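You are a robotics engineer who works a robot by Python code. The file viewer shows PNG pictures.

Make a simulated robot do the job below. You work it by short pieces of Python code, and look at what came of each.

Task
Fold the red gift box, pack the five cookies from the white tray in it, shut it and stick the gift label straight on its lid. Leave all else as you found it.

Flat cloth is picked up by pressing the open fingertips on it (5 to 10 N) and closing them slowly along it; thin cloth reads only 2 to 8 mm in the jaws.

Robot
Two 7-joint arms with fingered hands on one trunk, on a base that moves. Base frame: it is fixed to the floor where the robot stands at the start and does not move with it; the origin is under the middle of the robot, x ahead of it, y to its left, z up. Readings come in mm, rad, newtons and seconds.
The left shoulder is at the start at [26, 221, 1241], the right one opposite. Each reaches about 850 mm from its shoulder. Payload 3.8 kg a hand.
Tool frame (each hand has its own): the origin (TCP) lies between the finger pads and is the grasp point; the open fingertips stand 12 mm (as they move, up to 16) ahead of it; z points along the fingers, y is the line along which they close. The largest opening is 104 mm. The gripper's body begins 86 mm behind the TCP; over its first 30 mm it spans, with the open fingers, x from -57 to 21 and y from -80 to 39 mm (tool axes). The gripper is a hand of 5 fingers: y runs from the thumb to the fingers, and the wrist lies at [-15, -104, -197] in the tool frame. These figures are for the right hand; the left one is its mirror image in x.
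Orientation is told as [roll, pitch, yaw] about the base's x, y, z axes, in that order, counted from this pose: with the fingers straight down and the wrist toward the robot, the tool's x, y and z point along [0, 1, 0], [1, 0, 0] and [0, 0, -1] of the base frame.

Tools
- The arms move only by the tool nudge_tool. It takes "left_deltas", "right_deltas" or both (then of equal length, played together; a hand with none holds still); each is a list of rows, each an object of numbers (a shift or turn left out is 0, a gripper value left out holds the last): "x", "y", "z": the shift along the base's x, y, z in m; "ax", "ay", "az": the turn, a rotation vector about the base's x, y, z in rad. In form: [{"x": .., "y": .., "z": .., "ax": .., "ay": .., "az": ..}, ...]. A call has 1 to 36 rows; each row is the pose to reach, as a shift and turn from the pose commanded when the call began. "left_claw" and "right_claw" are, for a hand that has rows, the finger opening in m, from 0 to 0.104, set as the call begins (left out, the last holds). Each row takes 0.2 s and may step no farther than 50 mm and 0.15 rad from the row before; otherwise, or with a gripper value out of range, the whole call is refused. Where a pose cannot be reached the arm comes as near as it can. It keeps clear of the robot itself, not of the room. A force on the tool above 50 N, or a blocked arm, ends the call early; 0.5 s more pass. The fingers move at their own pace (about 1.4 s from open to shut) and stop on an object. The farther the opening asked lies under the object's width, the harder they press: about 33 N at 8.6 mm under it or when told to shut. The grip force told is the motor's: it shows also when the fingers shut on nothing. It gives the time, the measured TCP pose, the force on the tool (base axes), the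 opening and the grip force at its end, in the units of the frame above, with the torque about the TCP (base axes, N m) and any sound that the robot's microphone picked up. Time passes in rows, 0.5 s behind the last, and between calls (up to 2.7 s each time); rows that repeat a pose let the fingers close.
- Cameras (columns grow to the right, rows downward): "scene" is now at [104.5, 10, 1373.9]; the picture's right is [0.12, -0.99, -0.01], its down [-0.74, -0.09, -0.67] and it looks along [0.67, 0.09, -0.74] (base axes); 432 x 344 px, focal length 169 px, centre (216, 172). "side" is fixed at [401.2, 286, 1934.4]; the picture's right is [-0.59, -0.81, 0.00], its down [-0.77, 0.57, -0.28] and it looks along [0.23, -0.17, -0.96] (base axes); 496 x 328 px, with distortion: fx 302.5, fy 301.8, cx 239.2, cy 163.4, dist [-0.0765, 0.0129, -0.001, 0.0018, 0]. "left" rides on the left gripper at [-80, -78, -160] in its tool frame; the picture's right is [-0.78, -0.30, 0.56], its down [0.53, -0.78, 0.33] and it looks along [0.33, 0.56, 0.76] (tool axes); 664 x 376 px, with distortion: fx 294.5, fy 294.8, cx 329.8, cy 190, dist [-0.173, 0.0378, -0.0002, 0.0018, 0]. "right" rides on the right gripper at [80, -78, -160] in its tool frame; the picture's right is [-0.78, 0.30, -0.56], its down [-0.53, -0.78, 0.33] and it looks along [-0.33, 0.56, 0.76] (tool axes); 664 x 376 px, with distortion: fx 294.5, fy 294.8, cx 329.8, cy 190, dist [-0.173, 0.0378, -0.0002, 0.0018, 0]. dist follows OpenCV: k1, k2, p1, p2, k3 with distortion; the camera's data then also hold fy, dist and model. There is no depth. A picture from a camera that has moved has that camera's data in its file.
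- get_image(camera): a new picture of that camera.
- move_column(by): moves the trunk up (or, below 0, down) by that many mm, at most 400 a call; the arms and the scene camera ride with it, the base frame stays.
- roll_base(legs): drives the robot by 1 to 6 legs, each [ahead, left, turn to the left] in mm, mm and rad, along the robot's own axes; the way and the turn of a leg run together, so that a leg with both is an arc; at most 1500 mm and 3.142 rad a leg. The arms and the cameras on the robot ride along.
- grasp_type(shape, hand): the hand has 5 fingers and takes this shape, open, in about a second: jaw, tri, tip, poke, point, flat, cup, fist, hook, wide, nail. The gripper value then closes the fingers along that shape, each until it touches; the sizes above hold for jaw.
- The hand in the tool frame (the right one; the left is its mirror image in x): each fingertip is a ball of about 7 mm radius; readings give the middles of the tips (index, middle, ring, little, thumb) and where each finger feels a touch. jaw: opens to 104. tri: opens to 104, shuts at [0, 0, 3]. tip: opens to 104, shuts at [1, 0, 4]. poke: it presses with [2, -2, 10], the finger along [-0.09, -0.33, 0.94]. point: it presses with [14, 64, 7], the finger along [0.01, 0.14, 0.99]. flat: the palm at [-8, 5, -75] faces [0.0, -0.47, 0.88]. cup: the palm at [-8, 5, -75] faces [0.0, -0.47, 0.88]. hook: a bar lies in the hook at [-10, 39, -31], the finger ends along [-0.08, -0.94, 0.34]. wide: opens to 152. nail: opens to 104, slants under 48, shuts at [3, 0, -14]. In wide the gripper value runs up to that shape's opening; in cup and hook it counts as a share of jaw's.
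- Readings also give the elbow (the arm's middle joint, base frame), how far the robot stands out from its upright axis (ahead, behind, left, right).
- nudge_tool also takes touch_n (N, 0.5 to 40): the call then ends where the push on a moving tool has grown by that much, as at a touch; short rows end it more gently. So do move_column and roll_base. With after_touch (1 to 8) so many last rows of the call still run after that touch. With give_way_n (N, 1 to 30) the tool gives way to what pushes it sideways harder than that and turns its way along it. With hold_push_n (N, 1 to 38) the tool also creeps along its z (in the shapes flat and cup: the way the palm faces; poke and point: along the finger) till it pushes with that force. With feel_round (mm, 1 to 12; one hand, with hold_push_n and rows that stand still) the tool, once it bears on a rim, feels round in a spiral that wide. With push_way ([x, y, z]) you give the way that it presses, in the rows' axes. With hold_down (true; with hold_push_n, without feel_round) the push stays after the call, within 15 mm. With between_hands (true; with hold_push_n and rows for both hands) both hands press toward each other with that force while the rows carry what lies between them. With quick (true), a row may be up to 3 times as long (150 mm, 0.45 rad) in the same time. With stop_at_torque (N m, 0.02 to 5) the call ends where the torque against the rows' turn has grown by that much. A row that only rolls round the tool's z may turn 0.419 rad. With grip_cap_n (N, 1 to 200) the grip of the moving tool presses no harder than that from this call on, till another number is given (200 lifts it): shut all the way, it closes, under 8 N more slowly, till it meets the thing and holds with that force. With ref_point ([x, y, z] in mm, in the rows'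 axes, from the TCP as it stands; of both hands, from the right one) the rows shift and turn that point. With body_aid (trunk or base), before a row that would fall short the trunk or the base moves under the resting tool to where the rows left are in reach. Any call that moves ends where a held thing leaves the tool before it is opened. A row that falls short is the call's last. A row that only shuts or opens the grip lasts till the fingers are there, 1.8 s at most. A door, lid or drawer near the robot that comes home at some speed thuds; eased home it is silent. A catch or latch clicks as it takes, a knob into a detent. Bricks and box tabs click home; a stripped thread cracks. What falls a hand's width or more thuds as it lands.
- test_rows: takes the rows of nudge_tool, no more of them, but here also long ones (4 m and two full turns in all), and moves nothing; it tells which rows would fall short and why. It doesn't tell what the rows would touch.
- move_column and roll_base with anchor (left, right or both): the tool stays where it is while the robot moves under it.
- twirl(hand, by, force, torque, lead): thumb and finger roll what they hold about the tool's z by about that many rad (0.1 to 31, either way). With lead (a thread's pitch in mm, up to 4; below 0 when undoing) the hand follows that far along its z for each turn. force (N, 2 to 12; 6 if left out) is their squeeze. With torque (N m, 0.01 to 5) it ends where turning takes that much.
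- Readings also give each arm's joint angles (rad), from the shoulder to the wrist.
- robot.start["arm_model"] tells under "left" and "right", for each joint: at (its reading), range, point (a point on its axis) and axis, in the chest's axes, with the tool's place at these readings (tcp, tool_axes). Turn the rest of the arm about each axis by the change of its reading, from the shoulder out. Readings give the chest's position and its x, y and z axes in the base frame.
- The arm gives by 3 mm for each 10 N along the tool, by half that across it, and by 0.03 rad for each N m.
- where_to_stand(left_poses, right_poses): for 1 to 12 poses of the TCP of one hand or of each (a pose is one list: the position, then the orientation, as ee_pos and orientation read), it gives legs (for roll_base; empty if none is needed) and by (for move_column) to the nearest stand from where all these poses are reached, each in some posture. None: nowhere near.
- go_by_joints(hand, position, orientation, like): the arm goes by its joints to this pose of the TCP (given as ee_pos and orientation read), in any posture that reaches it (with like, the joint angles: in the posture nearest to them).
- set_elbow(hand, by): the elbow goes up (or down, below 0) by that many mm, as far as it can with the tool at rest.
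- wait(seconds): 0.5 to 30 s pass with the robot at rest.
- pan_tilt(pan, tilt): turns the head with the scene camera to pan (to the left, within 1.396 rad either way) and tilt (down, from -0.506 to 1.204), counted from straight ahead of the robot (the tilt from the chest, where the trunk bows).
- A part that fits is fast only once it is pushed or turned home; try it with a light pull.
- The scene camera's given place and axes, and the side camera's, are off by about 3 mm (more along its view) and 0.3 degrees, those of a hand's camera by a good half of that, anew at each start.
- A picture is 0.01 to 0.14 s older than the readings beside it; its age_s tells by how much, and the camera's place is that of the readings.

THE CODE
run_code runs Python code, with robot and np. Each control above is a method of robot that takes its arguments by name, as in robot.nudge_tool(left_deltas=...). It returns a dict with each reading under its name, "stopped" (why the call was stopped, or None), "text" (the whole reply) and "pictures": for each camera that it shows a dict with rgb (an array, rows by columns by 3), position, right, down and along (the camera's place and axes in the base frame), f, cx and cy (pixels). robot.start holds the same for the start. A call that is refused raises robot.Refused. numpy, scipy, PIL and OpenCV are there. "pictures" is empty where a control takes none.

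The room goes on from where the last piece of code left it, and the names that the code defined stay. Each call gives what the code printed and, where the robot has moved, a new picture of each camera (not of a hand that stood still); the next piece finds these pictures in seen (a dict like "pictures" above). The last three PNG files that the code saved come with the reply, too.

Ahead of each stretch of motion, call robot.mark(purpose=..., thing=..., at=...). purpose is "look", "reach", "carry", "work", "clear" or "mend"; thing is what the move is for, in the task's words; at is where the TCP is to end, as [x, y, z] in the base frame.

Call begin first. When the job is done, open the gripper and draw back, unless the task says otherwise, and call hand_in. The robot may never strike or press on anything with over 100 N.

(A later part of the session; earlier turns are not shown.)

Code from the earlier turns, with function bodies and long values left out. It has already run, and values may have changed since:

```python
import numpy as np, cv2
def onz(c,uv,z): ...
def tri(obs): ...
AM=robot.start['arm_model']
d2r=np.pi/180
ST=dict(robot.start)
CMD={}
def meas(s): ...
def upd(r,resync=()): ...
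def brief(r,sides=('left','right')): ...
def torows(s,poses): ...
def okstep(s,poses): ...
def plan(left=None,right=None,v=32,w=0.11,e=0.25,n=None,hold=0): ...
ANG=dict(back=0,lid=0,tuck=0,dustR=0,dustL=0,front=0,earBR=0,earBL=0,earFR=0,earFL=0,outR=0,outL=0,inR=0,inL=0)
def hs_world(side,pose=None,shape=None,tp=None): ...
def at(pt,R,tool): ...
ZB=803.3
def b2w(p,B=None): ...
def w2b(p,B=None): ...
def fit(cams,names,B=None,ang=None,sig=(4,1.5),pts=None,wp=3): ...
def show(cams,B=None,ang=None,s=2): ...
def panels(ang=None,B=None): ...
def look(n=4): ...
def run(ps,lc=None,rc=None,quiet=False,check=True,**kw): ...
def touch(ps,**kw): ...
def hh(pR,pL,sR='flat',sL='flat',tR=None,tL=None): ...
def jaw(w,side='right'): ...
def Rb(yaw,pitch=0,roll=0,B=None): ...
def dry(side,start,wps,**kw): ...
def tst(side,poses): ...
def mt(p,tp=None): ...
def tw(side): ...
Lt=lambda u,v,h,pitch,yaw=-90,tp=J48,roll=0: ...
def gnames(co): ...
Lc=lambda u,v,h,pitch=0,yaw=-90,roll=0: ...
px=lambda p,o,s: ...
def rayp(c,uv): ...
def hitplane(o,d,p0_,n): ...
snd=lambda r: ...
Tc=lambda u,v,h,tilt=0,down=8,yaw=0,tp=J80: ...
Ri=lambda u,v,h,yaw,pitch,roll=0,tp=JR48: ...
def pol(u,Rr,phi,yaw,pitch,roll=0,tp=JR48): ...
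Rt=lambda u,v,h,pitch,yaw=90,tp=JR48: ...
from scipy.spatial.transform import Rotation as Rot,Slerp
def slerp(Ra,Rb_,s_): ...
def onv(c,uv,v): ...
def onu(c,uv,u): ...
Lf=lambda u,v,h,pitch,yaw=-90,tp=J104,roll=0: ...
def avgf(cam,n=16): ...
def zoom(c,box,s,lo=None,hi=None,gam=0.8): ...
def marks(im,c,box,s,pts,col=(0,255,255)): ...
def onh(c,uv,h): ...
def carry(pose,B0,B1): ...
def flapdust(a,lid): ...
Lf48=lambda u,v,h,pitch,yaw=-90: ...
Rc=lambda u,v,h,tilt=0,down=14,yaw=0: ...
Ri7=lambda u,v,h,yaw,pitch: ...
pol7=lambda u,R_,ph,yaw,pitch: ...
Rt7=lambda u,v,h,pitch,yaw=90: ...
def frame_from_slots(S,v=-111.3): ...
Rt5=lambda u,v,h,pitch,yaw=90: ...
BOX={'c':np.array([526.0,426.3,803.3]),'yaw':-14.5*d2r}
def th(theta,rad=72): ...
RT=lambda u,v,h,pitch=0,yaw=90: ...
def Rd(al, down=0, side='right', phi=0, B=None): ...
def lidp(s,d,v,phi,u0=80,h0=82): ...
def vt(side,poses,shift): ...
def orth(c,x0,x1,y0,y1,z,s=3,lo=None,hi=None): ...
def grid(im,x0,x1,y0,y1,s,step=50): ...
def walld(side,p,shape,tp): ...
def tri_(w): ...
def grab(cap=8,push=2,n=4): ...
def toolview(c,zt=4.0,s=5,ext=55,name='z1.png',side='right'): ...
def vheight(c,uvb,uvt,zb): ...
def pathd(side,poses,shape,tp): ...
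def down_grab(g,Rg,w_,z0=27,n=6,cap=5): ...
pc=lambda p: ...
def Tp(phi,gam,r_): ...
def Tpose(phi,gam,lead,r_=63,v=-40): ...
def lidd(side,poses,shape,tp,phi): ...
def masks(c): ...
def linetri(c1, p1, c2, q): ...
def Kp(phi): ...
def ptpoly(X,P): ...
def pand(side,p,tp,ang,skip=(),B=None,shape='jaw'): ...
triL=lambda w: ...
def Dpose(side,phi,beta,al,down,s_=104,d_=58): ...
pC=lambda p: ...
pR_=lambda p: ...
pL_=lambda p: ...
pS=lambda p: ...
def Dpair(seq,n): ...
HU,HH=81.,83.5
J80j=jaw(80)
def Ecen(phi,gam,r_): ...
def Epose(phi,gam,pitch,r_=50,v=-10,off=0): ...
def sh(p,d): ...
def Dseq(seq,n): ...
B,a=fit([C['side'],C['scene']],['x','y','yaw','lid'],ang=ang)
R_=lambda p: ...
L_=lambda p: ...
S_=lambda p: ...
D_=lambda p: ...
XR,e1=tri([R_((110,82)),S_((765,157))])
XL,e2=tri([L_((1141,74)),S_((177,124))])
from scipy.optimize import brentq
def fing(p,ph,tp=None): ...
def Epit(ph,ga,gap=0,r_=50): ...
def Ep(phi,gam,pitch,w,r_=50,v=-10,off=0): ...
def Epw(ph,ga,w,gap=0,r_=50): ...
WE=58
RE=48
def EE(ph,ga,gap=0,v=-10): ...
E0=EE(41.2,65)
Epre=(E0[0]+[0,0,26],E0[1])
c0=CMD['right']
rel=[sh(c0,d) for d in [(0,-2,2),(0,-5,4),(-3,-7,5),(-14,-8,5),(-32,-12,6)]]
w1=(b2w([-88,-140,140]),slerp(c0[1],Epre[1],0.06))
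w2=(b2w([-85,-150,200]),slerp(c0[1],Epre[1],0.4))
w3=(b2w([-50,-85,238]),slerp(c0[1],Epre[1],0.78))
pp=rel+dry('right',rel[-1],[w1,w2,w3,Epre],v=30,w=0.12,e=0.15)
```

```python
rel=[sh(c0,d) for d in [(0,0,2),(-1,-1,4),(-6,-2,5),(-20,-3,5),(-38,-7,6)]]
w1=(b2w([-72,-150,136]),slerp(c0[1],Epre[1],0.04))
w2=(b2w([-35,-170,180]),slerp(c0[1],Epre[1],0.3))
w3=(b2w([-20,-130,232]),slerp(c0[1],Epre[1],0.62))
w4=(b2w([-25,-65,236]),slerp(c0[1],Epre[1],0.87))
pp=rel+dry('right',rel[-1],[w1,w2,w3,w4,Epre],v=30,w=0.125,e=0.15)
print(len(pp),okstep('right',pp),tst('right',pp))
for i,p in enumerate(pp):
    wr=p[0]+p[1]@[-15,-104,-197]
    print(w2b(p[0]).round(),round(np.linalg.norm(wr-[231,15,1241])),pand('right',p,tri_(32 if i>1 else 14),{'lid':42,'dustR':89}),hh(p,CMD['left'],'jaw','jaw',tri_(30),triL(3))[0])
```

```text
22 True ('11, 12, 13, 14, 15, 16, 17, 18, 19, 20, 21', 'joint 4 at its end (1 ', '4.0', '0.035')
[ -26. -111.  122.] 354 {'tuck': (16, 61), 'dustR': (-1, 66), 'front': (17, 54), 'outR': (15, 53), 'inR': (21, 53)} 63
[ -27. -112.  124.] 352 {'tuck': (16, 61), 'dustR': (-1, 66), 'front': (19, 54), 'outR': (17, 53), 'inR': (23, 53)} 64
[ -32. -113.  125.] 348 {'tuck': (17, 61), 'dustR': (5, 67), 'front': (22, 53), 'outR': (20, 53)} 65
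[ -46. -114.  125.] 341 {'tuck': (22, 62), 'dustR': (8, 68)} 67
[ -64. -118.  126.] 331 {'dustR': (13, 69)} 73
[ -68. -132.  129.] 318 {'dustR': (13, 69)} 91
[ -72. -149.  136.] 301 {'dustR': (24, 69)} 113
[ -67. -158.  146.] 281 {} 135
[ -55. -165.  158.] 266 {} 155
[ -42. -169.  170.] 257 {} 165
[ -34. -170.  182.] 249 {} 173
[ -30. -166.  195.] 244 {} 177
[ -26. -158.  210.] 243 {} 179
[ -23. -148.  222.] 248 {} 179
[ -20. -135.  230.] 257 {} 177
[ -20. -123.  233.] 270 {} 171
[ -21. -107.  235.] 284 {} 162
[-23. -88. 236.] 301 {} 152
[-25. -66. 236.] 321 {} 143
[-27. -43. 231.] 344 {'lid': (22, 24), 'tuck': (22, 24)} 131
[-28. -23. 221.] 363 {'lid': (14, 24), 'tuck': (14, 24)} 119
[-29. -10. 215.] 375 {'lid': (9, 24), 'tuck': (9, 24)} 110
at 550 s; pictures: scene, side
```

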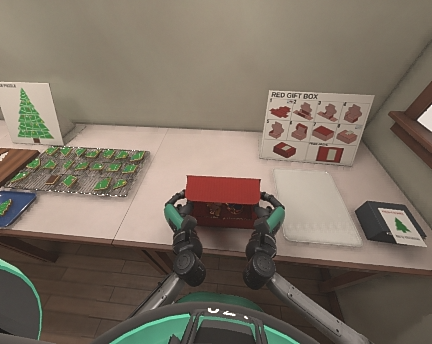

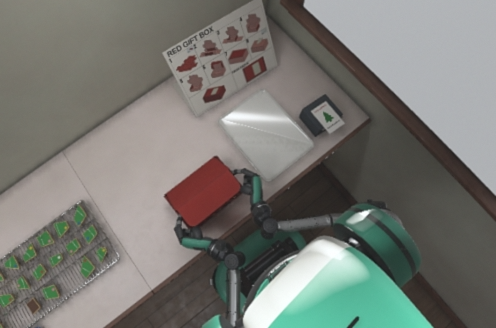

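```python
w1=(b2w([-68,-146,135]),slerp(c0[1],Epre[1],0.04))
w2=(b2w([-18,-158,178]),slerp(c0[1],Epre[1],0.3))
w3=(b2w([-4,-122,230]),slerp(c0[1],Epre[1],0.62))
w4=(b2w([-18,-62,234]),slerp(c0[1],Epre[1],0.87))
pp=rel+dry('right',rel[-1],[w1,w2,w3,w4,Epre],v=30,w=0.125,e=0.15)
print(len(pp),okstep('right',pp),tst('right',pp))
for i,p in enumerate(pp):
    wr=p[0]+p[1]@[-15,-104,-197]
    print(w2b(p[0]).round(),round(np.linalg.norm(wr-[231,15,1241])),pand('right',p,tri_(32 if i>1 else 14),{'lid':42,'dustR':89}))
```

```text
21 True ('12, 13, 14, 15, 16, 17, 18, 19, 20', 'joint 4, 5 at its end ', '15.0', '0.105')
[ -26. -111.  122.] 354 {'tuck': (16, 61), 'dustR': (-1, 66), 'front': (17, 54), 'outR': (15, 53), 'inR': (21, 53)}
[ -27. -112.  124.] 352 {'tuck': (16, 61), 'dustR': (-1, 66), 'front': (19, 54), 'outR': (17, 53), 'inR': (23, 53)}
[ -32. -113.  125.] 348 {'tuck': (17, 61), 'dustR': (5, 67), 'front': (22, 53), 'outR': (20, 53)}
[ -46. -114.  125.] 341 {'tuck': (22, 62), 'dustR': (8, 68)}
[ -64. -118.  126.] 331 {'dustR': (13, 69)}
[ -67. -134.  130.] 317 {'dustR': (12, 69)}
[ -68. -147.  137.] 299 {'dustR': (20, 69)}
[ -57. -152.  148.] 283 {'dustR': (21, 69)}
[ -37. -156.  161.] 274 {'dustR': (20, 69)}
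[ -21. -158.  173.] 270 {'dustR': (22, 69)}
[ -15. -157.  186.] 263 {'dustR': (23, 69)}
[ -11. -152.  200.] 260 {'lid': (20, 69), 'tuck': (24, 69), 'dustR': (22, 69)}
[  -8. -143.  215.] 263 {'lid': (15, 69), 'tuck': (20, 69), 'dustR': (20, 69)}
[  -5. -132.  226.] 271 {'lid': (16, 69), 'tuck': (19, 69), 'dustR': (22, 69)}
[  -4. -120.  230.] 282 {'lid': (19, 69), 'tuck': (20, 69)}
[  -6. -106.  232.] 295 {'lid': (22, 69), 'tuck': (22, 69)}
[-11. -88. 233.] 308 {}
[-17. -68. 234.] 325 {}
[-22. -45. 230.] 345 {}
[-26. -24. 221.] 363 {'lid': (15, 24), 'tuck': (15, 24)}
[-29. -10. 215.] 375 {'lid': (9, 24), 'tuck': (9, 24)}
at 550 s; pictures: scene, side
```

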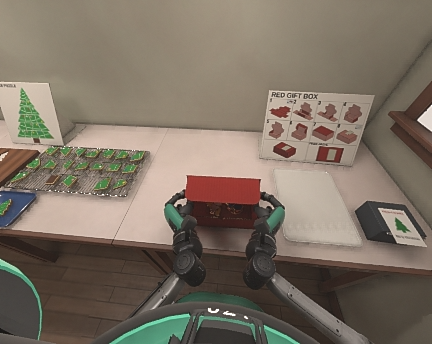

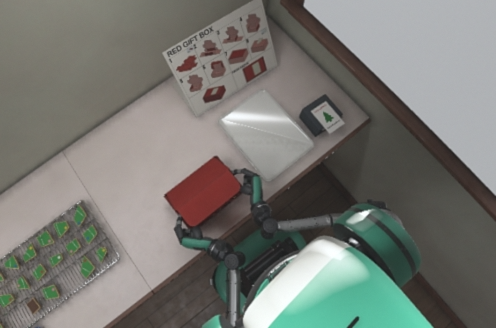

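```python
print(ST['right_joint angles'],ST.get('right_elbow'))
print(robot.test_rows(right_deltas=torows('right',pp))['text'][:700])
print([ (j['range']) for j in AM['right']['joints']] if 'joints' in AM['right'] else AM['right'].keys())
for fr in [(0.02,0.1,0.3,0.65),(0.02,0.05,0.15,0.5),(0.1,0.5,0.8,0.95),(0.15,0.65,0.9,1.0)]:
  for pos in [[(-68,-146,135),(-18,-158,178),(-4,-122,232),(-18,-62,238)],[(-68,-146,135),(-45,-152,180),(-30,-115,235),(-28,-60,240)]]:
    ws=[(b2w(q),slerp(c0[1],Epre[1],f)) for q,f in zip(pos,fr)]
    pq=rel+dry('right',rel[-1],ws+[Epre],v=30,w=0.125,e=0.15)
    cl_=min(min([v[0] for v in pand('right',p,tri_(32),{'lid':42,'dustR':89}).values()]+[25]) for p in pq[5:])
    print(fr,pos[1],len(pq),tst('right',pq),cl_)
```

```text
[0.01, 0.539, -0.967, 2.126, 2.091, 1.337, -0.321] [237.4, -113.5, 972.4]
right hand would fall short: row 12, 13, 14, 15, 16, 17, 18, 19, 20 (row 12: joint 4, 5 at its end (1 is at the shoulder); short by 15.0 mm and 0.105 rad; another posture of the arm reaches the last pose; with body_aid the robot looks for a place from which the rows are in reach)
right fingertips at the last pose, as now bent (base frame): [[618.0, 269.0, 1014.0], [618.0, 251.0, 1013.0], [617.0, 235.0, 1083.0], [616.0, 223.0, 1089.0], [604.0, 258.0, 1016.0]]
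dict_keys(['at', 'range', 'point', 'axis', 'slides', 'tcp', 'tool_axes'])
(0.02, 0.1, 0.3, 0.65) (-18, -158, 178) 23 ok 9
(0.02, 0.1, 0.3, 0.65) (-45, -152, 180) 22 ('10, 11, 12, 13, 14, 15, 16', 'joint 4 at its end (1 ', '10.0', '0.035') 9
(0.02, 0.05, 0.15, 0.5) (-18, -158, 178) 24 ok 9
(0.02, 0.05, 0.15, 0.5) (-45, -152, 180) 24 ok 9
(0.1, 0.5, 0.8, 0.95) (-18, -158, 178) 22 ('12, 13, 14, 15, 16, 17, 18, 19, 20, 22', 'joint 4, 5 at its end ', '10.0', '0.087') 9
(0.1, 0.5, 0.8, 0.95) (-45, -152, 180) 22 ('11, 12, 13, 14, 15, 16, 17, 18, 19, 20, 21, 22', 'joint 4 at its end (1 ', '5.0', '0.052') 9
(0.15, 0.65, 0.9, 1.0) (-18, -158, 178) 24 ('13, 14, 15, 16, 17, 18, 19, 20, 21, 22, 23', 'joint 4, 5 at its end ', '11.0', '0.105') 9
(0.15, 0.65, 0.9, 1.0) (-45, -152, 180) 23 ('12, 13, 14, 15, 16, 17, 18, 19, 20, 21, 22', 'joint 4 at its end (1 ', '8.0', '0.122') 9
at 550 s; pictures: scene, side
```

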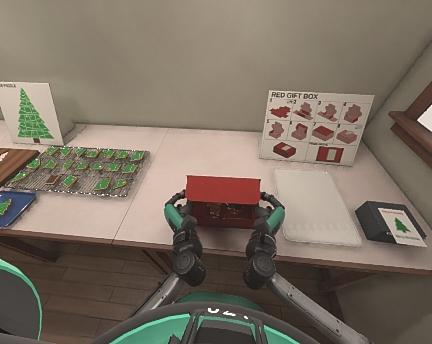

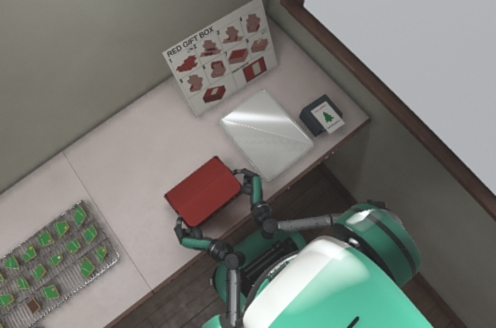

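```python
ws=[(b2w(q),slerp(c0[1],Epre[1],f)) for q,f in zip([(-68,-146,135),(-18,-160,178),(-4,-122,234),(-18,-62,240)],(0.02,0.1,0.3,0.65))]
pq=rel+dry('right',rel[-1],ws+[Epre],v=30,w=0.125,e=0.15)
ES=[(41.2,65),(44,80),(48,93),(53,103),(58,104),(63,104),(67,103)]
print(len(pq),tst('right',pq+[EE(*e) for e in ES]),min(hh(p,CMD['left'],'jaw','jaw',tri_(32),triL(3))[0] for p in pq))
print([min([v[0] for v in pand('right',p,tri_(32),{'lid':42,'dustR':89}).values()]+[25]) for p in pq])
l0=CMD['left'];k=7
robot.mark(purpose='reach',thing='tuck flap of the lid',at=E0[0].tolist())
r=run({'right':pq[:k],'left':[sh(l0,(0,min(4,2*(i+1)),0)) for i in range(k)]},rc=32)
C=look(4)
B,a=fit([C['side'],C['scene']],['x','y','yaw','lid'])
show({k_:C[k_] for k_ in('side','scene','right')},B,a)
```

```text
23 ok 63
[5, 5, 5, 8, 13, 12, 19, 19, 21, 19, 12, 22, 24, 25, 25, 25, 25, 25, 25, 23, 16, 12, 9]
t 552.4 stopped: None
  right pos [581.1 119.3 940.4] rpy [1.23, -0.014, -1.105] F [0.2, -0.3, -1.2] M [0.0, 0.0, -0.01] w 32.7 g 0.1 cmd-meas [ 0.68  0.84 -0.88]
  left pos [601.2 372.  926. ] rpy [-1.265, 0.005, 1.327] F [0.8, 0.9, 3.7] M [-0.02, -0.06, 0.06] w 0.0 g 18.4 cmd-meas [-0.9   0.43 -2.55]
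   | left_touch: [[-9.1, 3.0, 6.3], [8.0, 1.6, 4.8], -, -, [-0.8, -0.4, 1.7]]
   | left joints allow a turn about the tool's z of: [6.283, -0.873]
   | right joints allow a turn about the tool's z of: [1.047, -3.142]
   | stops so far: 1, the hardest at 52 N
{'x': 641.8, 'y': 264.1, 'yaw': 2.4, 'lid': 41.7}
at 552 s; pictures: scene, right, side, right_o.png, fixed_o.png
```

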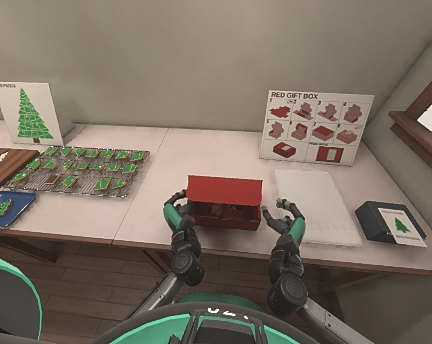

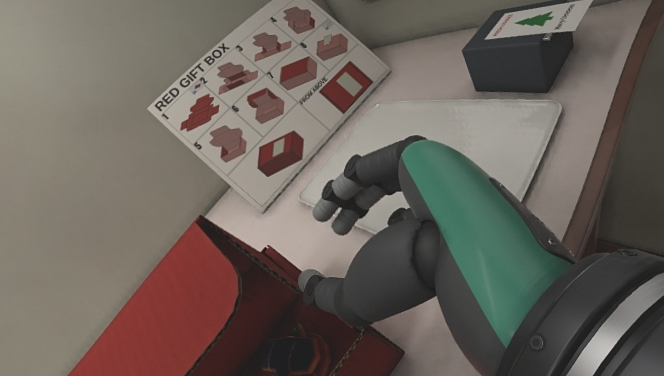

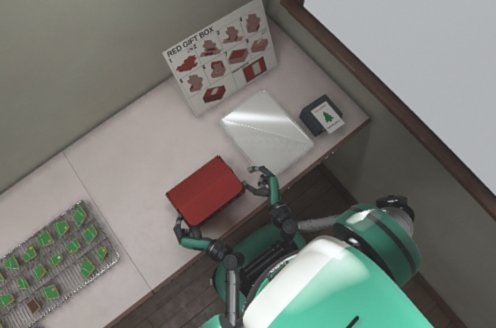

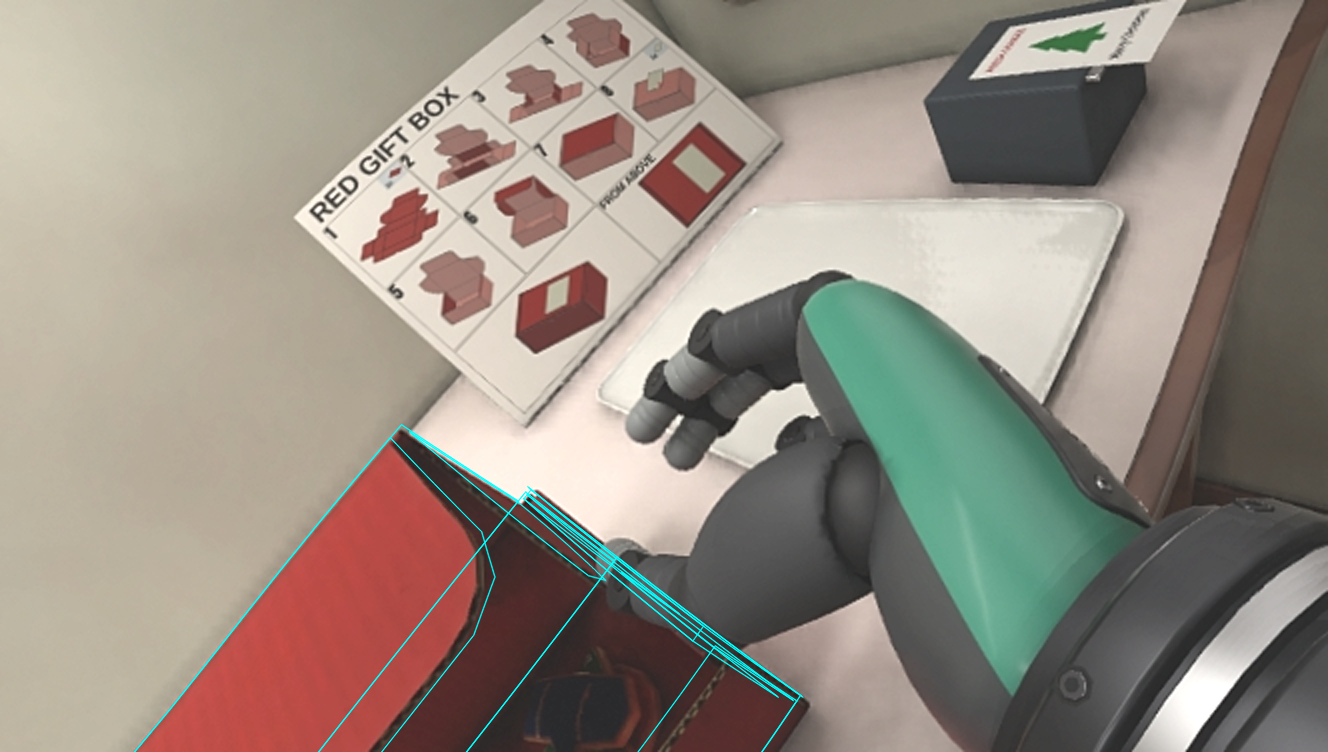

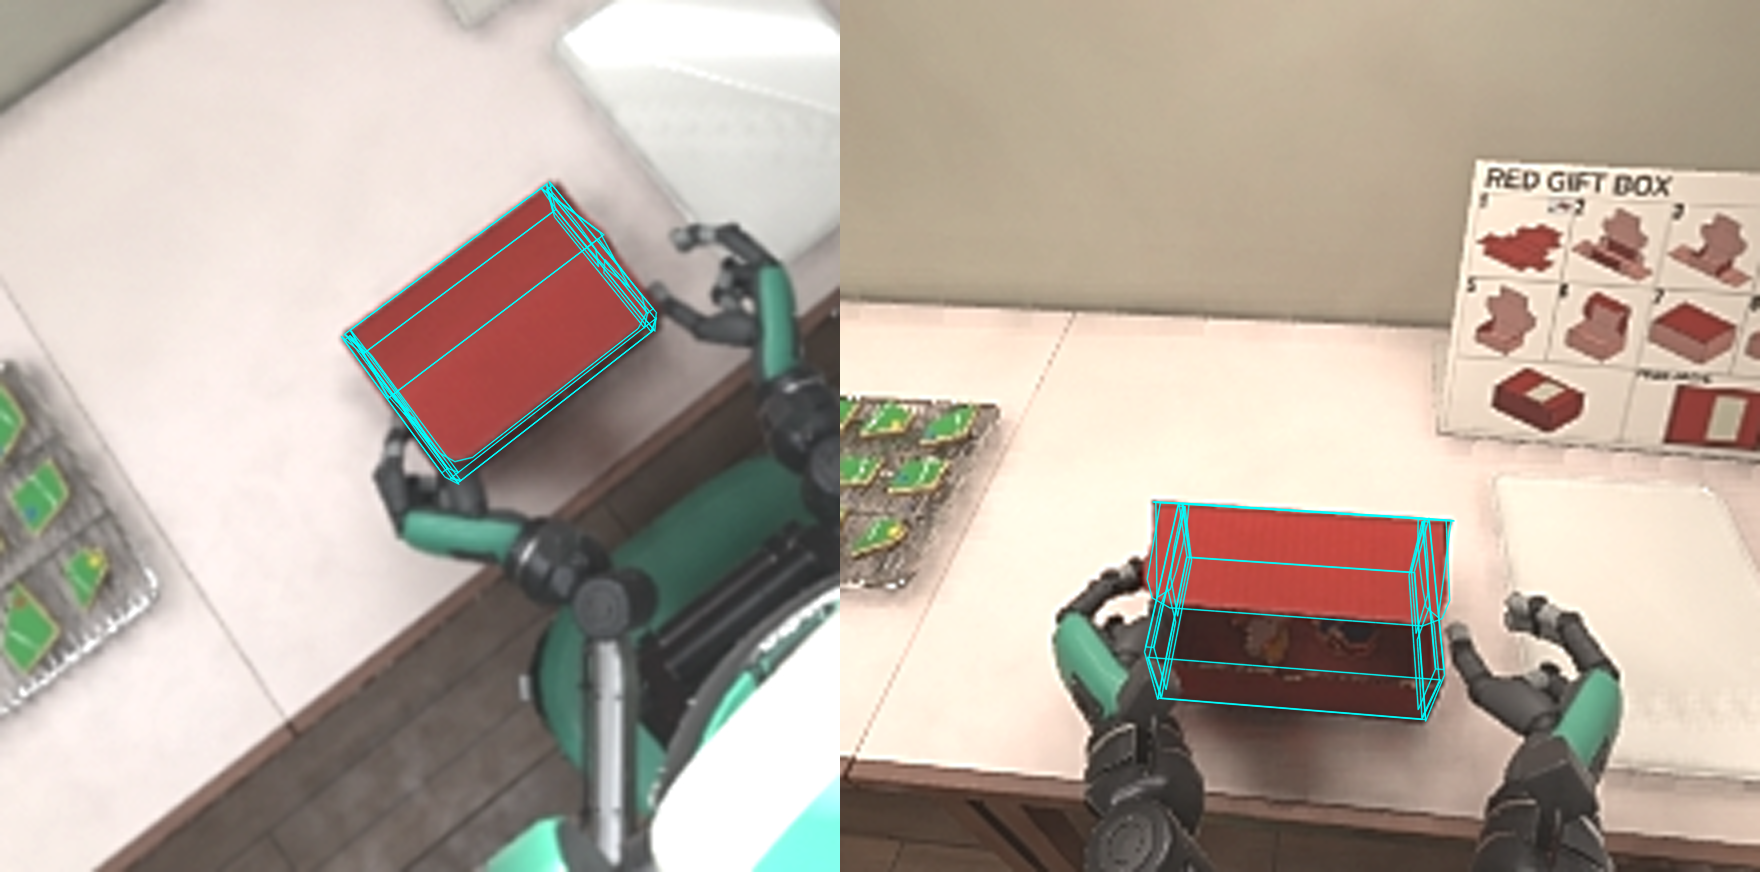

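```python
LAB1=avgf('right',8)
BOX['c'][:2]=[641.0,265.0];BOX['yaw']=2.2*d2r
E0=EE(41.2,65);Epre=(E0[0]+[0,0,26],E0[1])
ws=[(b2w(q),slerp(c0[1],Epre[1],f)) for q,f in zip([(-18,-160,178),(-4,-122,234),(-18,-62,240)],(0.1,0.3,0.65))]
pq=plan(right=ws+[Epre],v=30,w=0.125,e=0.15)['right']
print(len(pq),tst('right',pq+[EE(*e) for e in ES]),min(hh(p,CMD['left'],'jaw','jaw',tri_(32),triL(3))[0] for p in pq))
cl_=[min([v[0] for v in pand('right',p,tri_(40),{'lid':42,'dustR':89}).values()]+[25]) for p in pq];print(cl_)
assert min(cl_)>3
r=run({'right':pq},rc=40)
r=robot.grasp_type(shape='jaw',hand='right');upd(r);brief(r,['right','left'])
C=look(4)
B,a=fit([C['side'],C['scene']],['x','y','yaw','lid'])
show(C,B,a)
```

```text
16 ok 115
[13, 15, 18, 11, 15, 22, 25, 25, 25, 25, 25, 25, 25, 20, 15, 11]
t 555.9 stopped: None
  right pos [ 612.5  254.9 1017.6] rpy [-0.003, 0.099, 0.036] F [0.4, -0.9, 0.8] M [-0.01, -0.03, 0.02] w 39.7 g 0.0 cmd-meas [ 0.29 -0.99  0.87]
   | left_touch: [[-8.9, 3.2, 5.8], [9.1, 1.6, 4.9], -, -, [-0.3, -0.7, 2.2]]
   | right joints allow a turn about the tool's z of: [0.0, 0.0]
   | stops so far: 1, the hardest at 52 N
t 556.8 stopped: None
  right pos [ 612.5  254.5 1017.4] rpy [-0.002, 0.098, 0.033] F [0.7, 0.2, -0.3] M [0.0, 0.0, -0.04] w 99.6 g 0.1 cmd-meas [ 0.29 -0.59  1.07]
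  left pos [600.9 371.9 925.5] rpy [-1.263, 0.006, 1.327] F [-0.2, 0.8, 2.9] M [-0.02, -0.06, 0.11] w 0.0 g 18.3 cmd-meas [-0.6   0.53 -2.05]
   | left_touch: [[-8.8, 3.0, 5.7], [8.9, 1.7, 5.3], -, -, [0.0, -1.0, 2.0]]
   | stops so far: 1, the hardest at 52 N
{'x': 642.3, 'y': 265.6, 'yaw': 1.9, 'lid': 45.5}
at 557 s; pictures: scene, right, side, left_o.png, right_o.png, fixed_o.png
```

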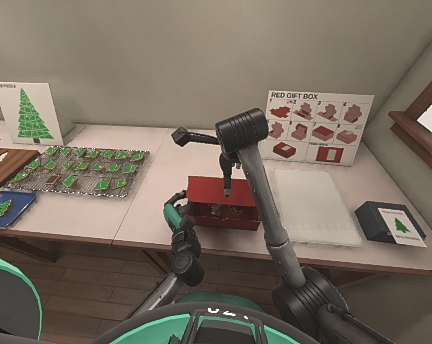

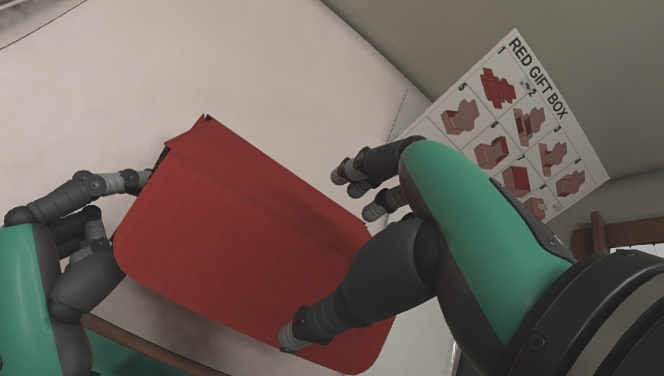

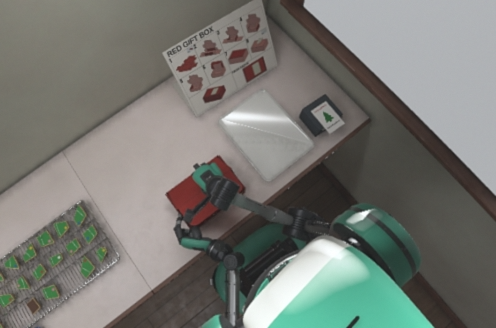

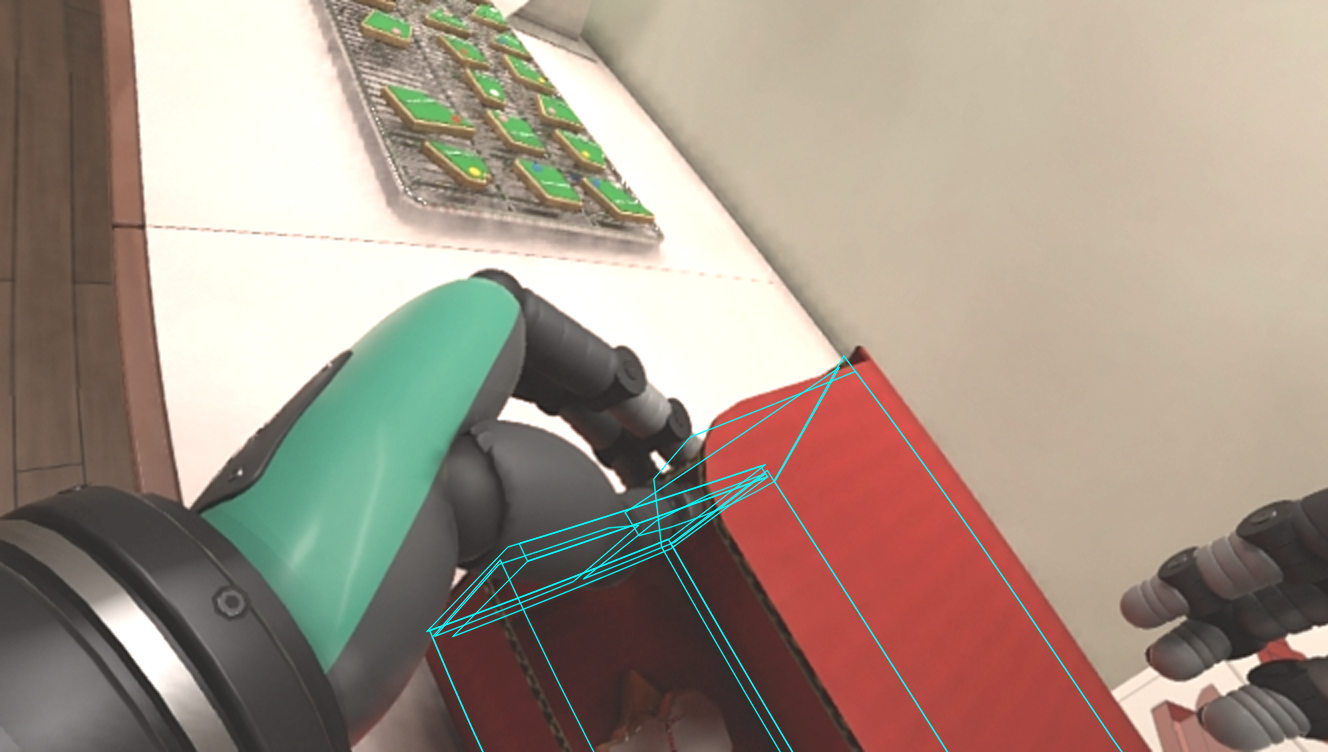

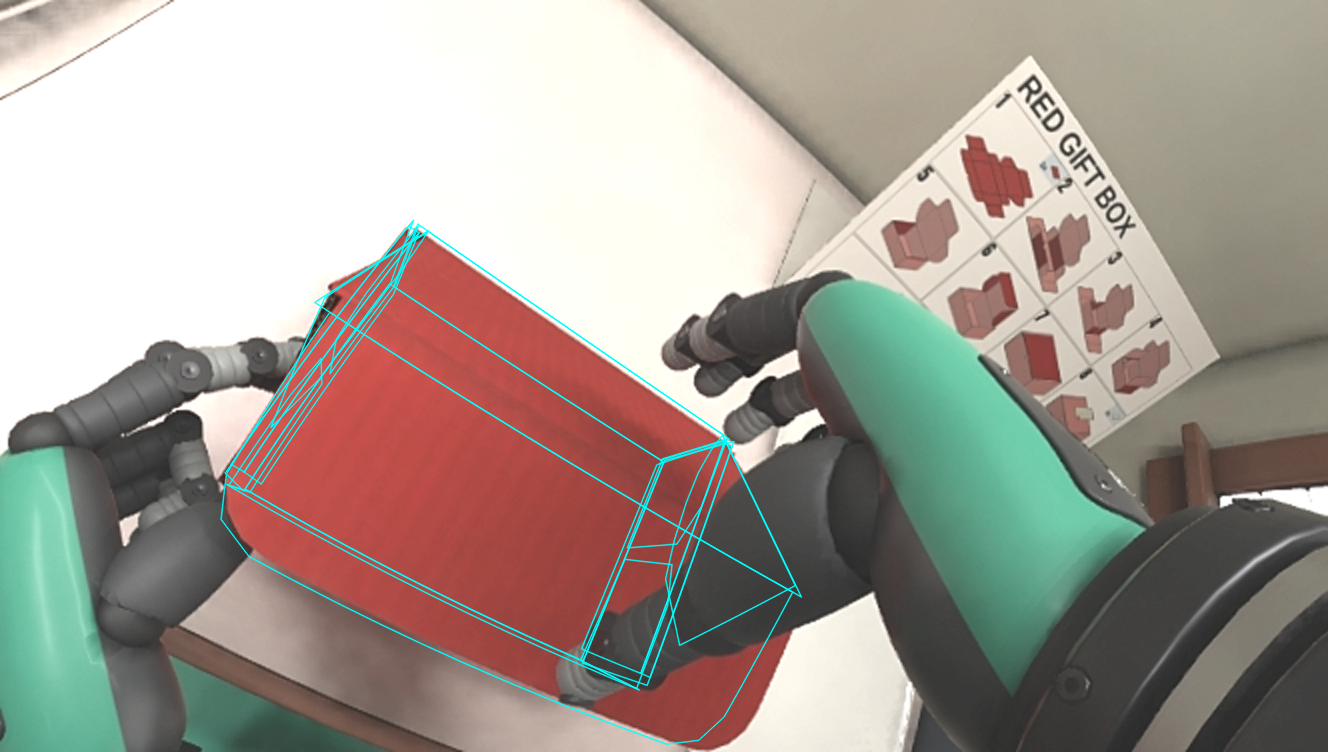

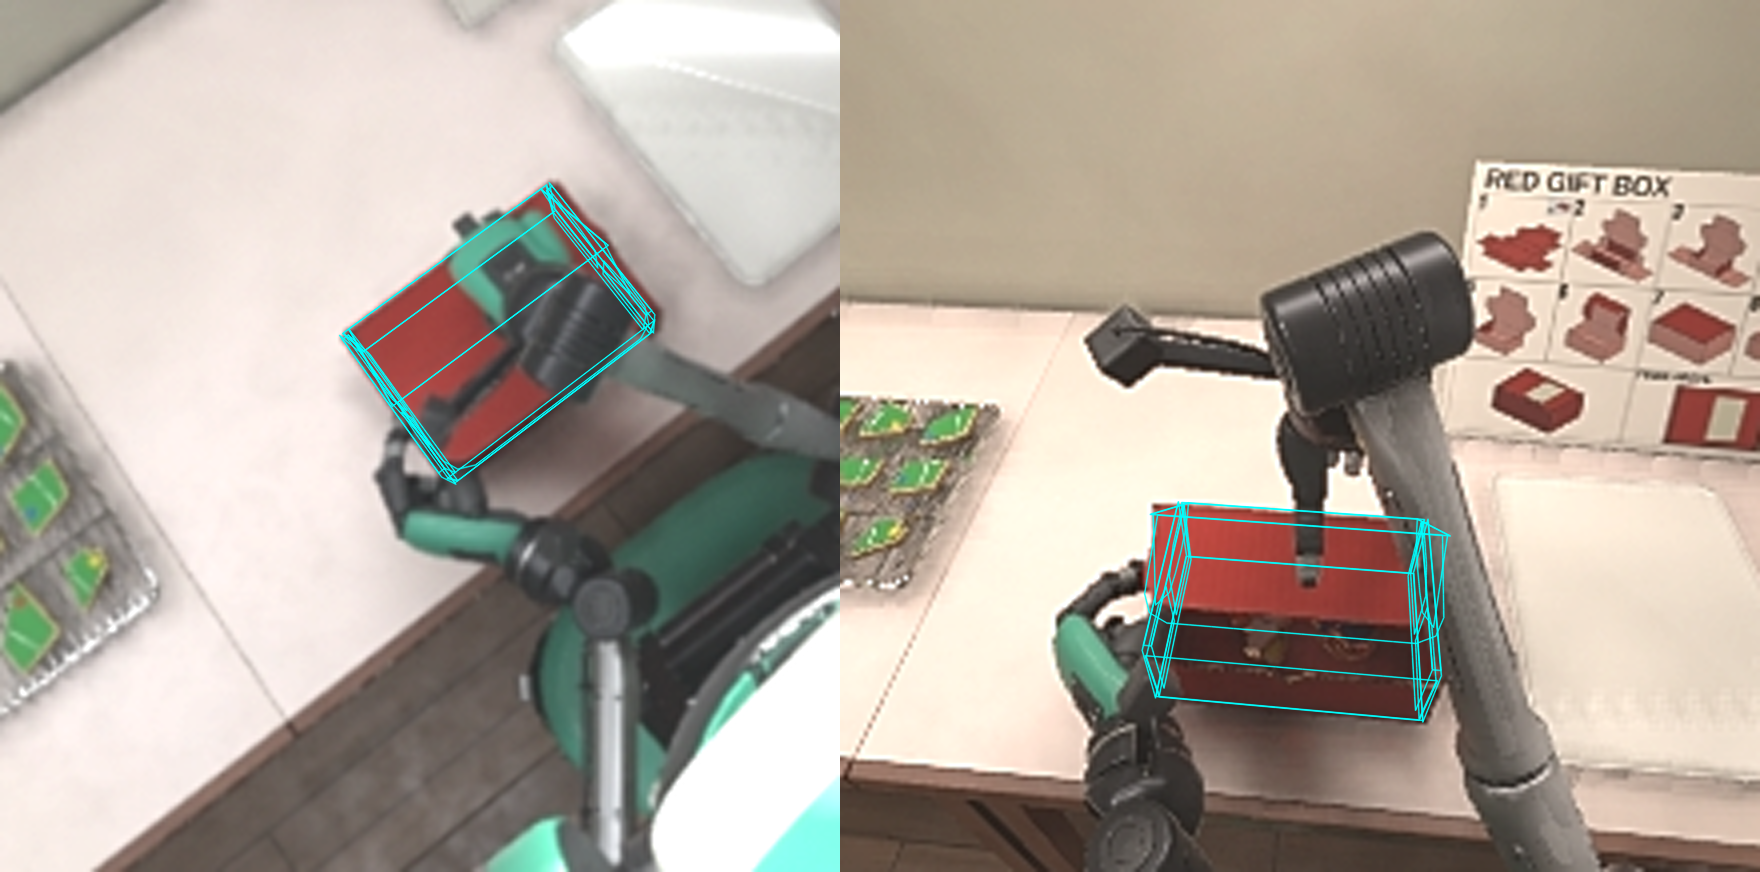

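```python
cr,cl=C['right'],C['left']
X,e=tri([(cl,(860/2-.25,347/2-.25)),(cr,(330/2-.25,286/2-.25)),(C['scene'],px((1152-840,505),(110,50),4))]);print(w2b(X),e, 'phi',np.degrees(np.arctan2(HU-w2b(X)[0],w2b(X)[2]-HH)))
for h in(168,172,176,180):
    print(h,'R',[w2b(onz(cr,(np.array(p)/2-.25),ZB+h))[0].round(1).tolist() for p in[(300,585),(500,675)]],'L',[w2b(onz(cl,(np.array(p)/2-.25),ZB+h))[0].round(1).tolist() for p in[(735,555),(850,735)]])
print('hinge',[w2b(onz(cr,(np.array(p)/2-.25),ZB+85))[0].round(1).tolist() for p in[(430,237),(690,420)]])
print(Tp(41.5,64,77),mt(meas('right'),np.array(ST['right_fingertips'])) if 'right_fingertips' in ST else [k for k in ST if 'right' in k])
```

```text
[-18.69 108.11 195.1 ] [array([0.8, 1. ]), array([-1.1, -0.8]), array([0. , 0.1])] phi 41.77271797844543
168 R [[-99.3, 67.0, 168.0], [-98.3, -6.4, 168.0]] L [[-82.1, 77.3, 168.0], [-80.9, 35.1, 168.0]]
172 R [[-99.1, 67.1, 172.0], [-98.1, -5.0, 172.0]] L [[-87.1, 77.0, 172.0], [-85.9, 36.9, 172.0]]
176 R [[-98.9, 67.1, 176.0], [-97.9, -3.5, 176.0]] L [[-92.1, 76.6, 176.0], [-91.0, 38.7, 176.0]]
180 R [[-98.7, 67.2, 180.0], [-97.7, -2.1, 180.0]] L [[-97.0, 76.3, 180.0], [-96.0, 40.5, 180.0]]
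hinge [[78.2, 104.7, 85.0], [74.6, -82.2, 85.0]]
[-91.93 174.52] [[ 28.4  -2.1 204.3]
 [ 30.3 -20.7 204.4]
 [ 22.4 -38.2 207.4]
 [ 19.6 -53.  224.7]
 [-87.7  -9.2 217.2]]
at 557 s; pictures: none, as the robot has not moved
```

```python
BOX['c'][:2]=b2w([-1,0,0])[:2];BOX['yaw']=2.0*d2r;ANG.update(tuck=60)
E1=EE(43.3,65)
p0=CMD['right'];ps={'right':[(p0[0]+(E1[0]-p0[0])*t,slerp(p0[1],E1[1],min(1,t*1.3))) for t in(0.15,0.35,0.55,0.7,0.8,0.88,0.94,1)]}
print(touch(ps,rc=WE,touch_n=3,grip_cap_n=18))
print(ST['right_ft_force'],ST['left_ft_force'],tw('right'),w2b(meas('right')[0]),w2b(E1[0]))
print(mt(meas('right'),np.array(ST['right_fingertips'])))
```

```text
t 559.3 stopped: stopped in row 8 (right hand): the force on the tool changed by as much as was asked; the commanded pose now lies on the row's line, as far along as the tool got
  right pos [609.1 254.9 988.8] rpy [-0.001, 0.064, 0.033] F [0.7, -0.5, 1.2] M [-0.05, 0.0, 0.01] w 59.2 g 0.0 cmd-meas [0. 0. 0.]
   | left_touch: [[-11.6, 2.3, 5.8], [7.5, 1.8, 5.2], -, -, [-0.5, -1.8, 2.1]]
   | right_touch: [[6.1, 31.9, 7.9], [-10.7, 31.4, 8.3], -, -, [0.4, -35.8, 8.8]]
   | right joints allow a turn about the tool's z of: [0.175, -0.175]
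   | stops so far: 1, the hardest at 52 N
   | stopped in row 8 (right hand): the force on the tool changed by as much as was asked; the commanded pose now lies on the row's line, as far along as the tool got
True
[0.7, -0.5, 1.2] [-0.3, 1.3, 0.4] [[0.1, -2.9, 175.6], [-0.4, -19.7, 175.2], None, None, [-67.5, -8.5, 179.0]] [-31.23  -8.98 185.5 ] [-32.41 -10.   185.11]
[[  4.8  -2.7 179.1]
 [  4.9 -19.7 179.5]
 [  6.3 -36.8 183.1]
 [  3.8 -50.6 193.1]
 [-68.9  -9.2 185.5]]
at 559 s; pictures: scene, right, side
```

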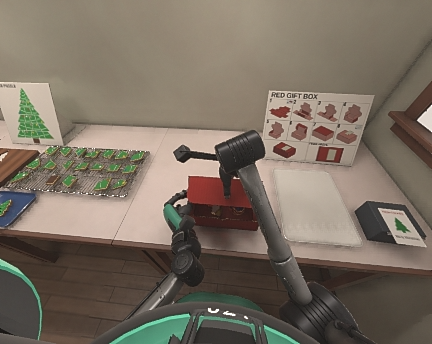

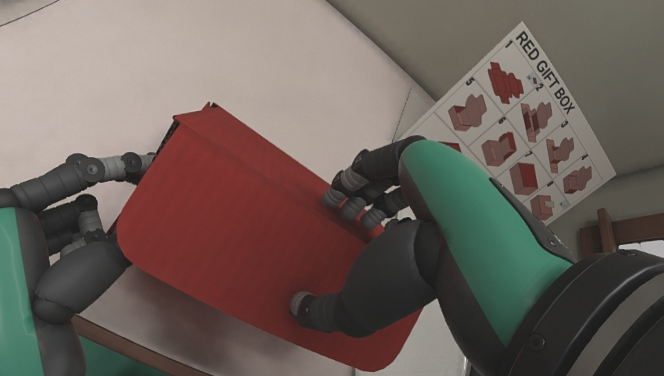

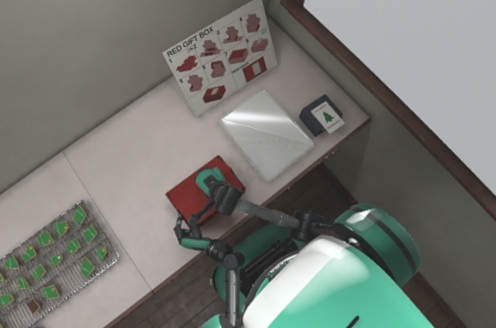

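```python
ANG.update(lid=43,tuck=65,dustL=89,dustR=89)
l0=CMD['left'];print(w2b(l0[0]))
relL=[sh(l0,d) for d in [(0,0,1),(-1,1,2),(-6,2,3),(-20,4,2),(-38,9,2)]]
for v_,pit,rol in[(55,15,-12),(40,25,-12),(40,25,-6),(30,30,-8),(45,35,-8)]:
    LB=(b2w([98,v_,52]),Rb(-90,pit,rol));wr=LB[0]+LB[1]@[15,-104,-197]
    X,rr=hs_world('left',LB,'jaw',triL(12));pl=panels(ANG);d=ptpoly(X,pl['back'])-rr-1.4;o=np.argsort(d)[:4]
    print(v_,pit,rol,round(np.linalg.norm(wr-[231,457,1241])),tst('left',[LB]),pand('left',LB,triL(12),{}),[(int(i),round(d[i],1),w2b(X[i]).round().tolist()) for i in o],[hh(EE(*e),LB,'jaw','jaw',jaw(WE),triL(12))[0] for e in ES[::2]])
```

```text
[-35.92 108.78 120.15]
55 15 -12 595 ok {'lid': (5, 5), 'dustL': (16, 63), 'back': (2, 9), 'outL': (21, 62), 'inL': (21, 62)} [(9, np.float64(1.6), [89.0, 41.0, 53.0]), (8, np.float64(2.5), [91.0, 38.0, 62.0]), (7, np.float64(3.3), [92.0, 35.0, 70.0]), (6, np.float64(4.2), [94.0, 31.0, 78.0])] [100, 95, 94, 99]
40 25 -12 601 ok {'lid': (5, 6), 'dustL': (16, 62), 'back': (2, 9), 'outL': (22, 61), 'inL': (21, 62)} [(9, np.float64(2.0), [90.0, 27.0, 56.0]), (8, np.float64(3.0), [91.0, 25.0, 64.0]), (7, np.float64(4.0), [93.0, 23.0, 73.0]), (6, np.float64(4.9), [94.0, 21.0, 81.0])] [100, 95, 92, 96]
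40 25 -6 587 ok {'lid': (2, 6), 'dustL': (13, 62), 'back': (2, 9), 'outL': (18, 61), 'inL': (18, 62)} [(9, np.float64(1.7), [89.0, 27.0, 55.0]), (8, np.float64(1.8), [90.0, 25.0, 64.0]), (7, np.float64(1.8), [91.0, 23.0, 72.0]), (6, np.float64(1.9), [91.0, 21.0, 81.0])] [94, 88, 87, 92]
30 30 -8 596 ok {'lid': (3, 6), 'dustL': (14, 61), 'back': (2, 9), 'outL': (20, 61), 'inL': (19, 61)} [(9, np.float64(1.9), [90.0, 17.0, 56.0]), (8, np.float64(2.3), [91.0, 16.0, 65.0]), (7, np.float64(2.7), [92.0, 14.0, 74.0]), (6, np.float64(3.1), [93.0, 13.0, 83.0])] [95, 89, 87, 92]
45 35 -8 603 ok {'lid': (3, 6), 'dustL': (6, 62), 'back': (2, 9), 'outL': (6, 61), 'inL': (9, 61)} [(9, np.float64(2.1), [90.0, 32.0, 57.0]), (8, np.float64(2.5), [91.0, 32.0, 66.0]), (7, np.float64(2.9), [92.0, 31.0, 75.0]), (6, np.float64(3.2), [93.0, 31.0, 84.0])] [105, 97, 92, 96]
at 559 s; pictures: scene, side
```

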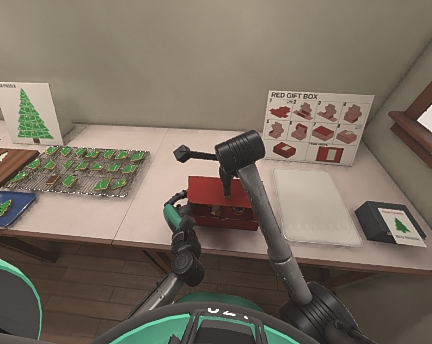

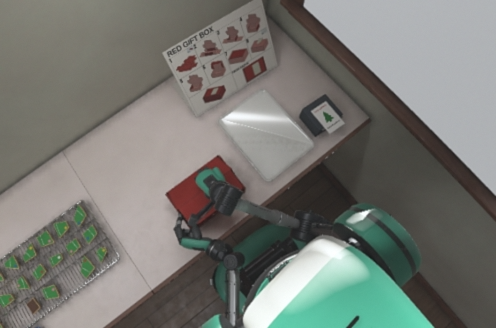

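```python
for al,dn,v_ in[(-25,25,45),(-18,25,45),(-12,25,60),(-25,40,40),(-18,45,40),(-30,55,35)]:
    Rr=Rd(al,dn,'left');LB=(b2w([92,v_,55]),Rr);wr=LB[0]+LB[1]@[15,-104,-197]
    X,rr=hs_world('left',LB,'jaw',triL(4));pl=panels(ANG);d=ptpoly(X,pl['back'])-rr-1.4;o=np.argsort(d)[:3]
    print(al,dn,v_,round(np.linalg.norm(wr-[231,457,1241])),round(np.degrees(Rot.from_matrix(Rr@l0[1].T).magnitude())),tst('left',[LB]),pand('left',LB,triL(4),{}),[(int(i),round(float(d[i]),1),w2b(X[i]).round().tolist()) for i in o])
```

```text
-25 25 45 574 99 ok {'lid': (-5, 62), 'dustL': (-2, 62), 'back': (-7, 63), 'outL': (-1, 61), 'inL': (2, 62)} [(63, -7.5, [85.0, 87.0, 74.0]), (64, -7.5, [85.0, 87.0, 74.0]), (65, -7.1, [84.0, 79.0, 70.0])]
-18 25 45 552 92 ok {'lid': (-12, 62), 'dustL': (-7, 62), 'back': (-13, 63), 'outL': (-9, 61), 'inL': (-4, 61)} [(63, -12.5, [80.0, 86.0, 74.0]), (64, -12.5, [80.0, 86.0, 74.0]), (62, -11.8, [83.0, 101.0, 83.0])]
-12 25 60 535 86 ok {'lid': (-9, 62), 'dustL': (-9, 62), 'back': (-15, 62), 'outL': (-13, 62), 'inL': (-11, 62)} [(62, -14.5, [78.0, 114.0, 83.0]), (66, -10.8, [78.0, 83.0, 66.0]), (65, -10.5, [77.0, 91.0, 70.0])]
-25 40 40 539 100 ok {'lid': (-10, 63), 'dustL': (6, 61), 'back': (-10, 63), 'outL': (11, 61), 'inL': (10, 61)} [(63, -10.2, [82.0, 76.0, 83.0]), (64, -10.2, [82.0, 76.0, 83.0]), (65, -9.3, [82.0, 69.0, 77.0])]
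-18 45 40 509 95 ok {'lid': (-13, 63), 'dustL': (5, 61), 'back': (-12, 65), 'outL': (16, 43), 'inL': (13, 61)} [(65, -11.5, [78.0, 66.0, 79.0]), (66, -11.5, [79.0, 60.0, 72.0]), (63, -11.2, [77.0, 72.0, 85.0])]
-30 55 35 520 108 ok {'lid': (-9, 65), 'dustL': (21, 61), 'back': (-10, 65)} [(65, -10.0, [82.0, 60.0, 82.0]), (66, -8.7, [82.0, 54.0, 75.0]), (63, -7.8, [81.0, 65.0, 89.0])]
at 559 s; pictures: scene, side
```

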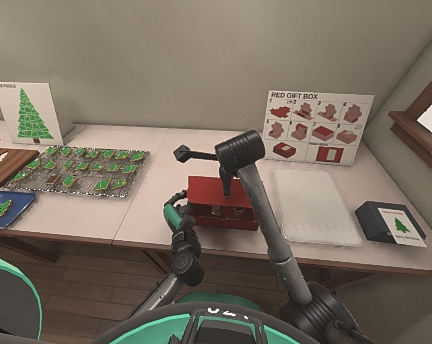

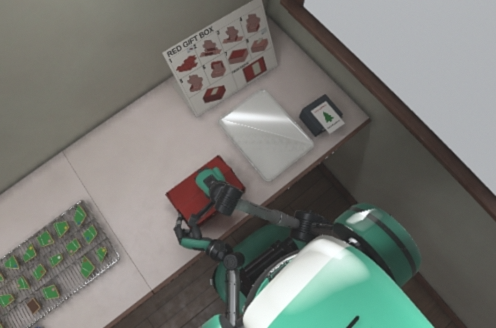

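```python
def LBp(al,dn,v_,w,u=90.5,h=52): return at(b2w([u,v_,h]),Rd(al,dn,'left'),triL(w)[4])
for al,dn,v_,w in[(-20,30,30,50),(-25,30,25,50),(-20,30,25,64),(-24,40,20,64),(-18,22,35,64)]:
    LB=LBp(al,dn,v_,w);wr=LB[0]+LB[1]@[15,-104,-197]
    X,rr=hs_world('left',LB,'jaw',triL(w));pl=panels(ANG);d=ptpoly(X,pl['back'])-rr-1.4;o=np.argsort(d)[:3]
    print(al,dn,v_,w,round(np.linalg.norm(wr-[231,457,1241])),tst('left',[LB]),pand('left',LB,triL(w),{}),[(int(i),round(float(d[i]),1),w2b(X[i]).round().tolist()) for i in o],[hh(EE(*e),LB,'jaw','jaw',jaw(WE),triL(w))[0] for e in ES[::3]],round(X[:,0].max()))
```

```text
-20 30 30 50 572 ok {'lid': (8, 63), 'dustL': (23, 61), 'back': (3, 69), 'outL': (20, 70)} [(69, 3.0, [90.0, 30.0, 52.0]), (68, 3.7, [92.0, 37.0, 57.0]), (67, 4.5, [94.0, 44.0, 61.0])] [122, 119, 117] 825
-25 30 25 50 586 ok {'lid': (11, 63), 'back': (3, 69), 'outL': (23, 70)} [(69, 3.0, [90.0, 25.0, 52.0]), (68, 4.3, [93.0, 32.0, 57.0]), (67, 5.7, [95.0, 38.0, 61.0])] [122, 118, 116] 826
-20 30 25 64 578 ok {'lid': (11, 63), 'back': (3, 69), 'outL': (20, 70)} [(69, 3.0, [90.0, 25.0, 52.0]), (68, 4.3, [93.0, 32.0, 57.0]), (67, 5.6, [95.0, 38.0, 61.0])] [118, 118, 116] 835
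-24 40 20 64 568 ok {'lid': (10, 63), 'back': (3, 69)} [(69, 3.0, [90.0, 20.0, 52.0]), (68, 4.4, [93.0, 26.0, 58.0]), (67, 5.8, [95.0, 31.0, 64.0])] [87, 100, 113] 835
-18 22 35 64 589 ok {'lid': (13, 63), 'dustL': (24, 61), 'back': (3, 69), 'table': (22, 0)} [(69, 3.0, [91.0, 35.0, 52.0]), (68, 4.3, [93.0, 42.0, 56.0]), (67, 5.6, [95.0, 50.0, 59.0])] [144, 122, 119] 835
at 559 s; pictures: scene, side
```

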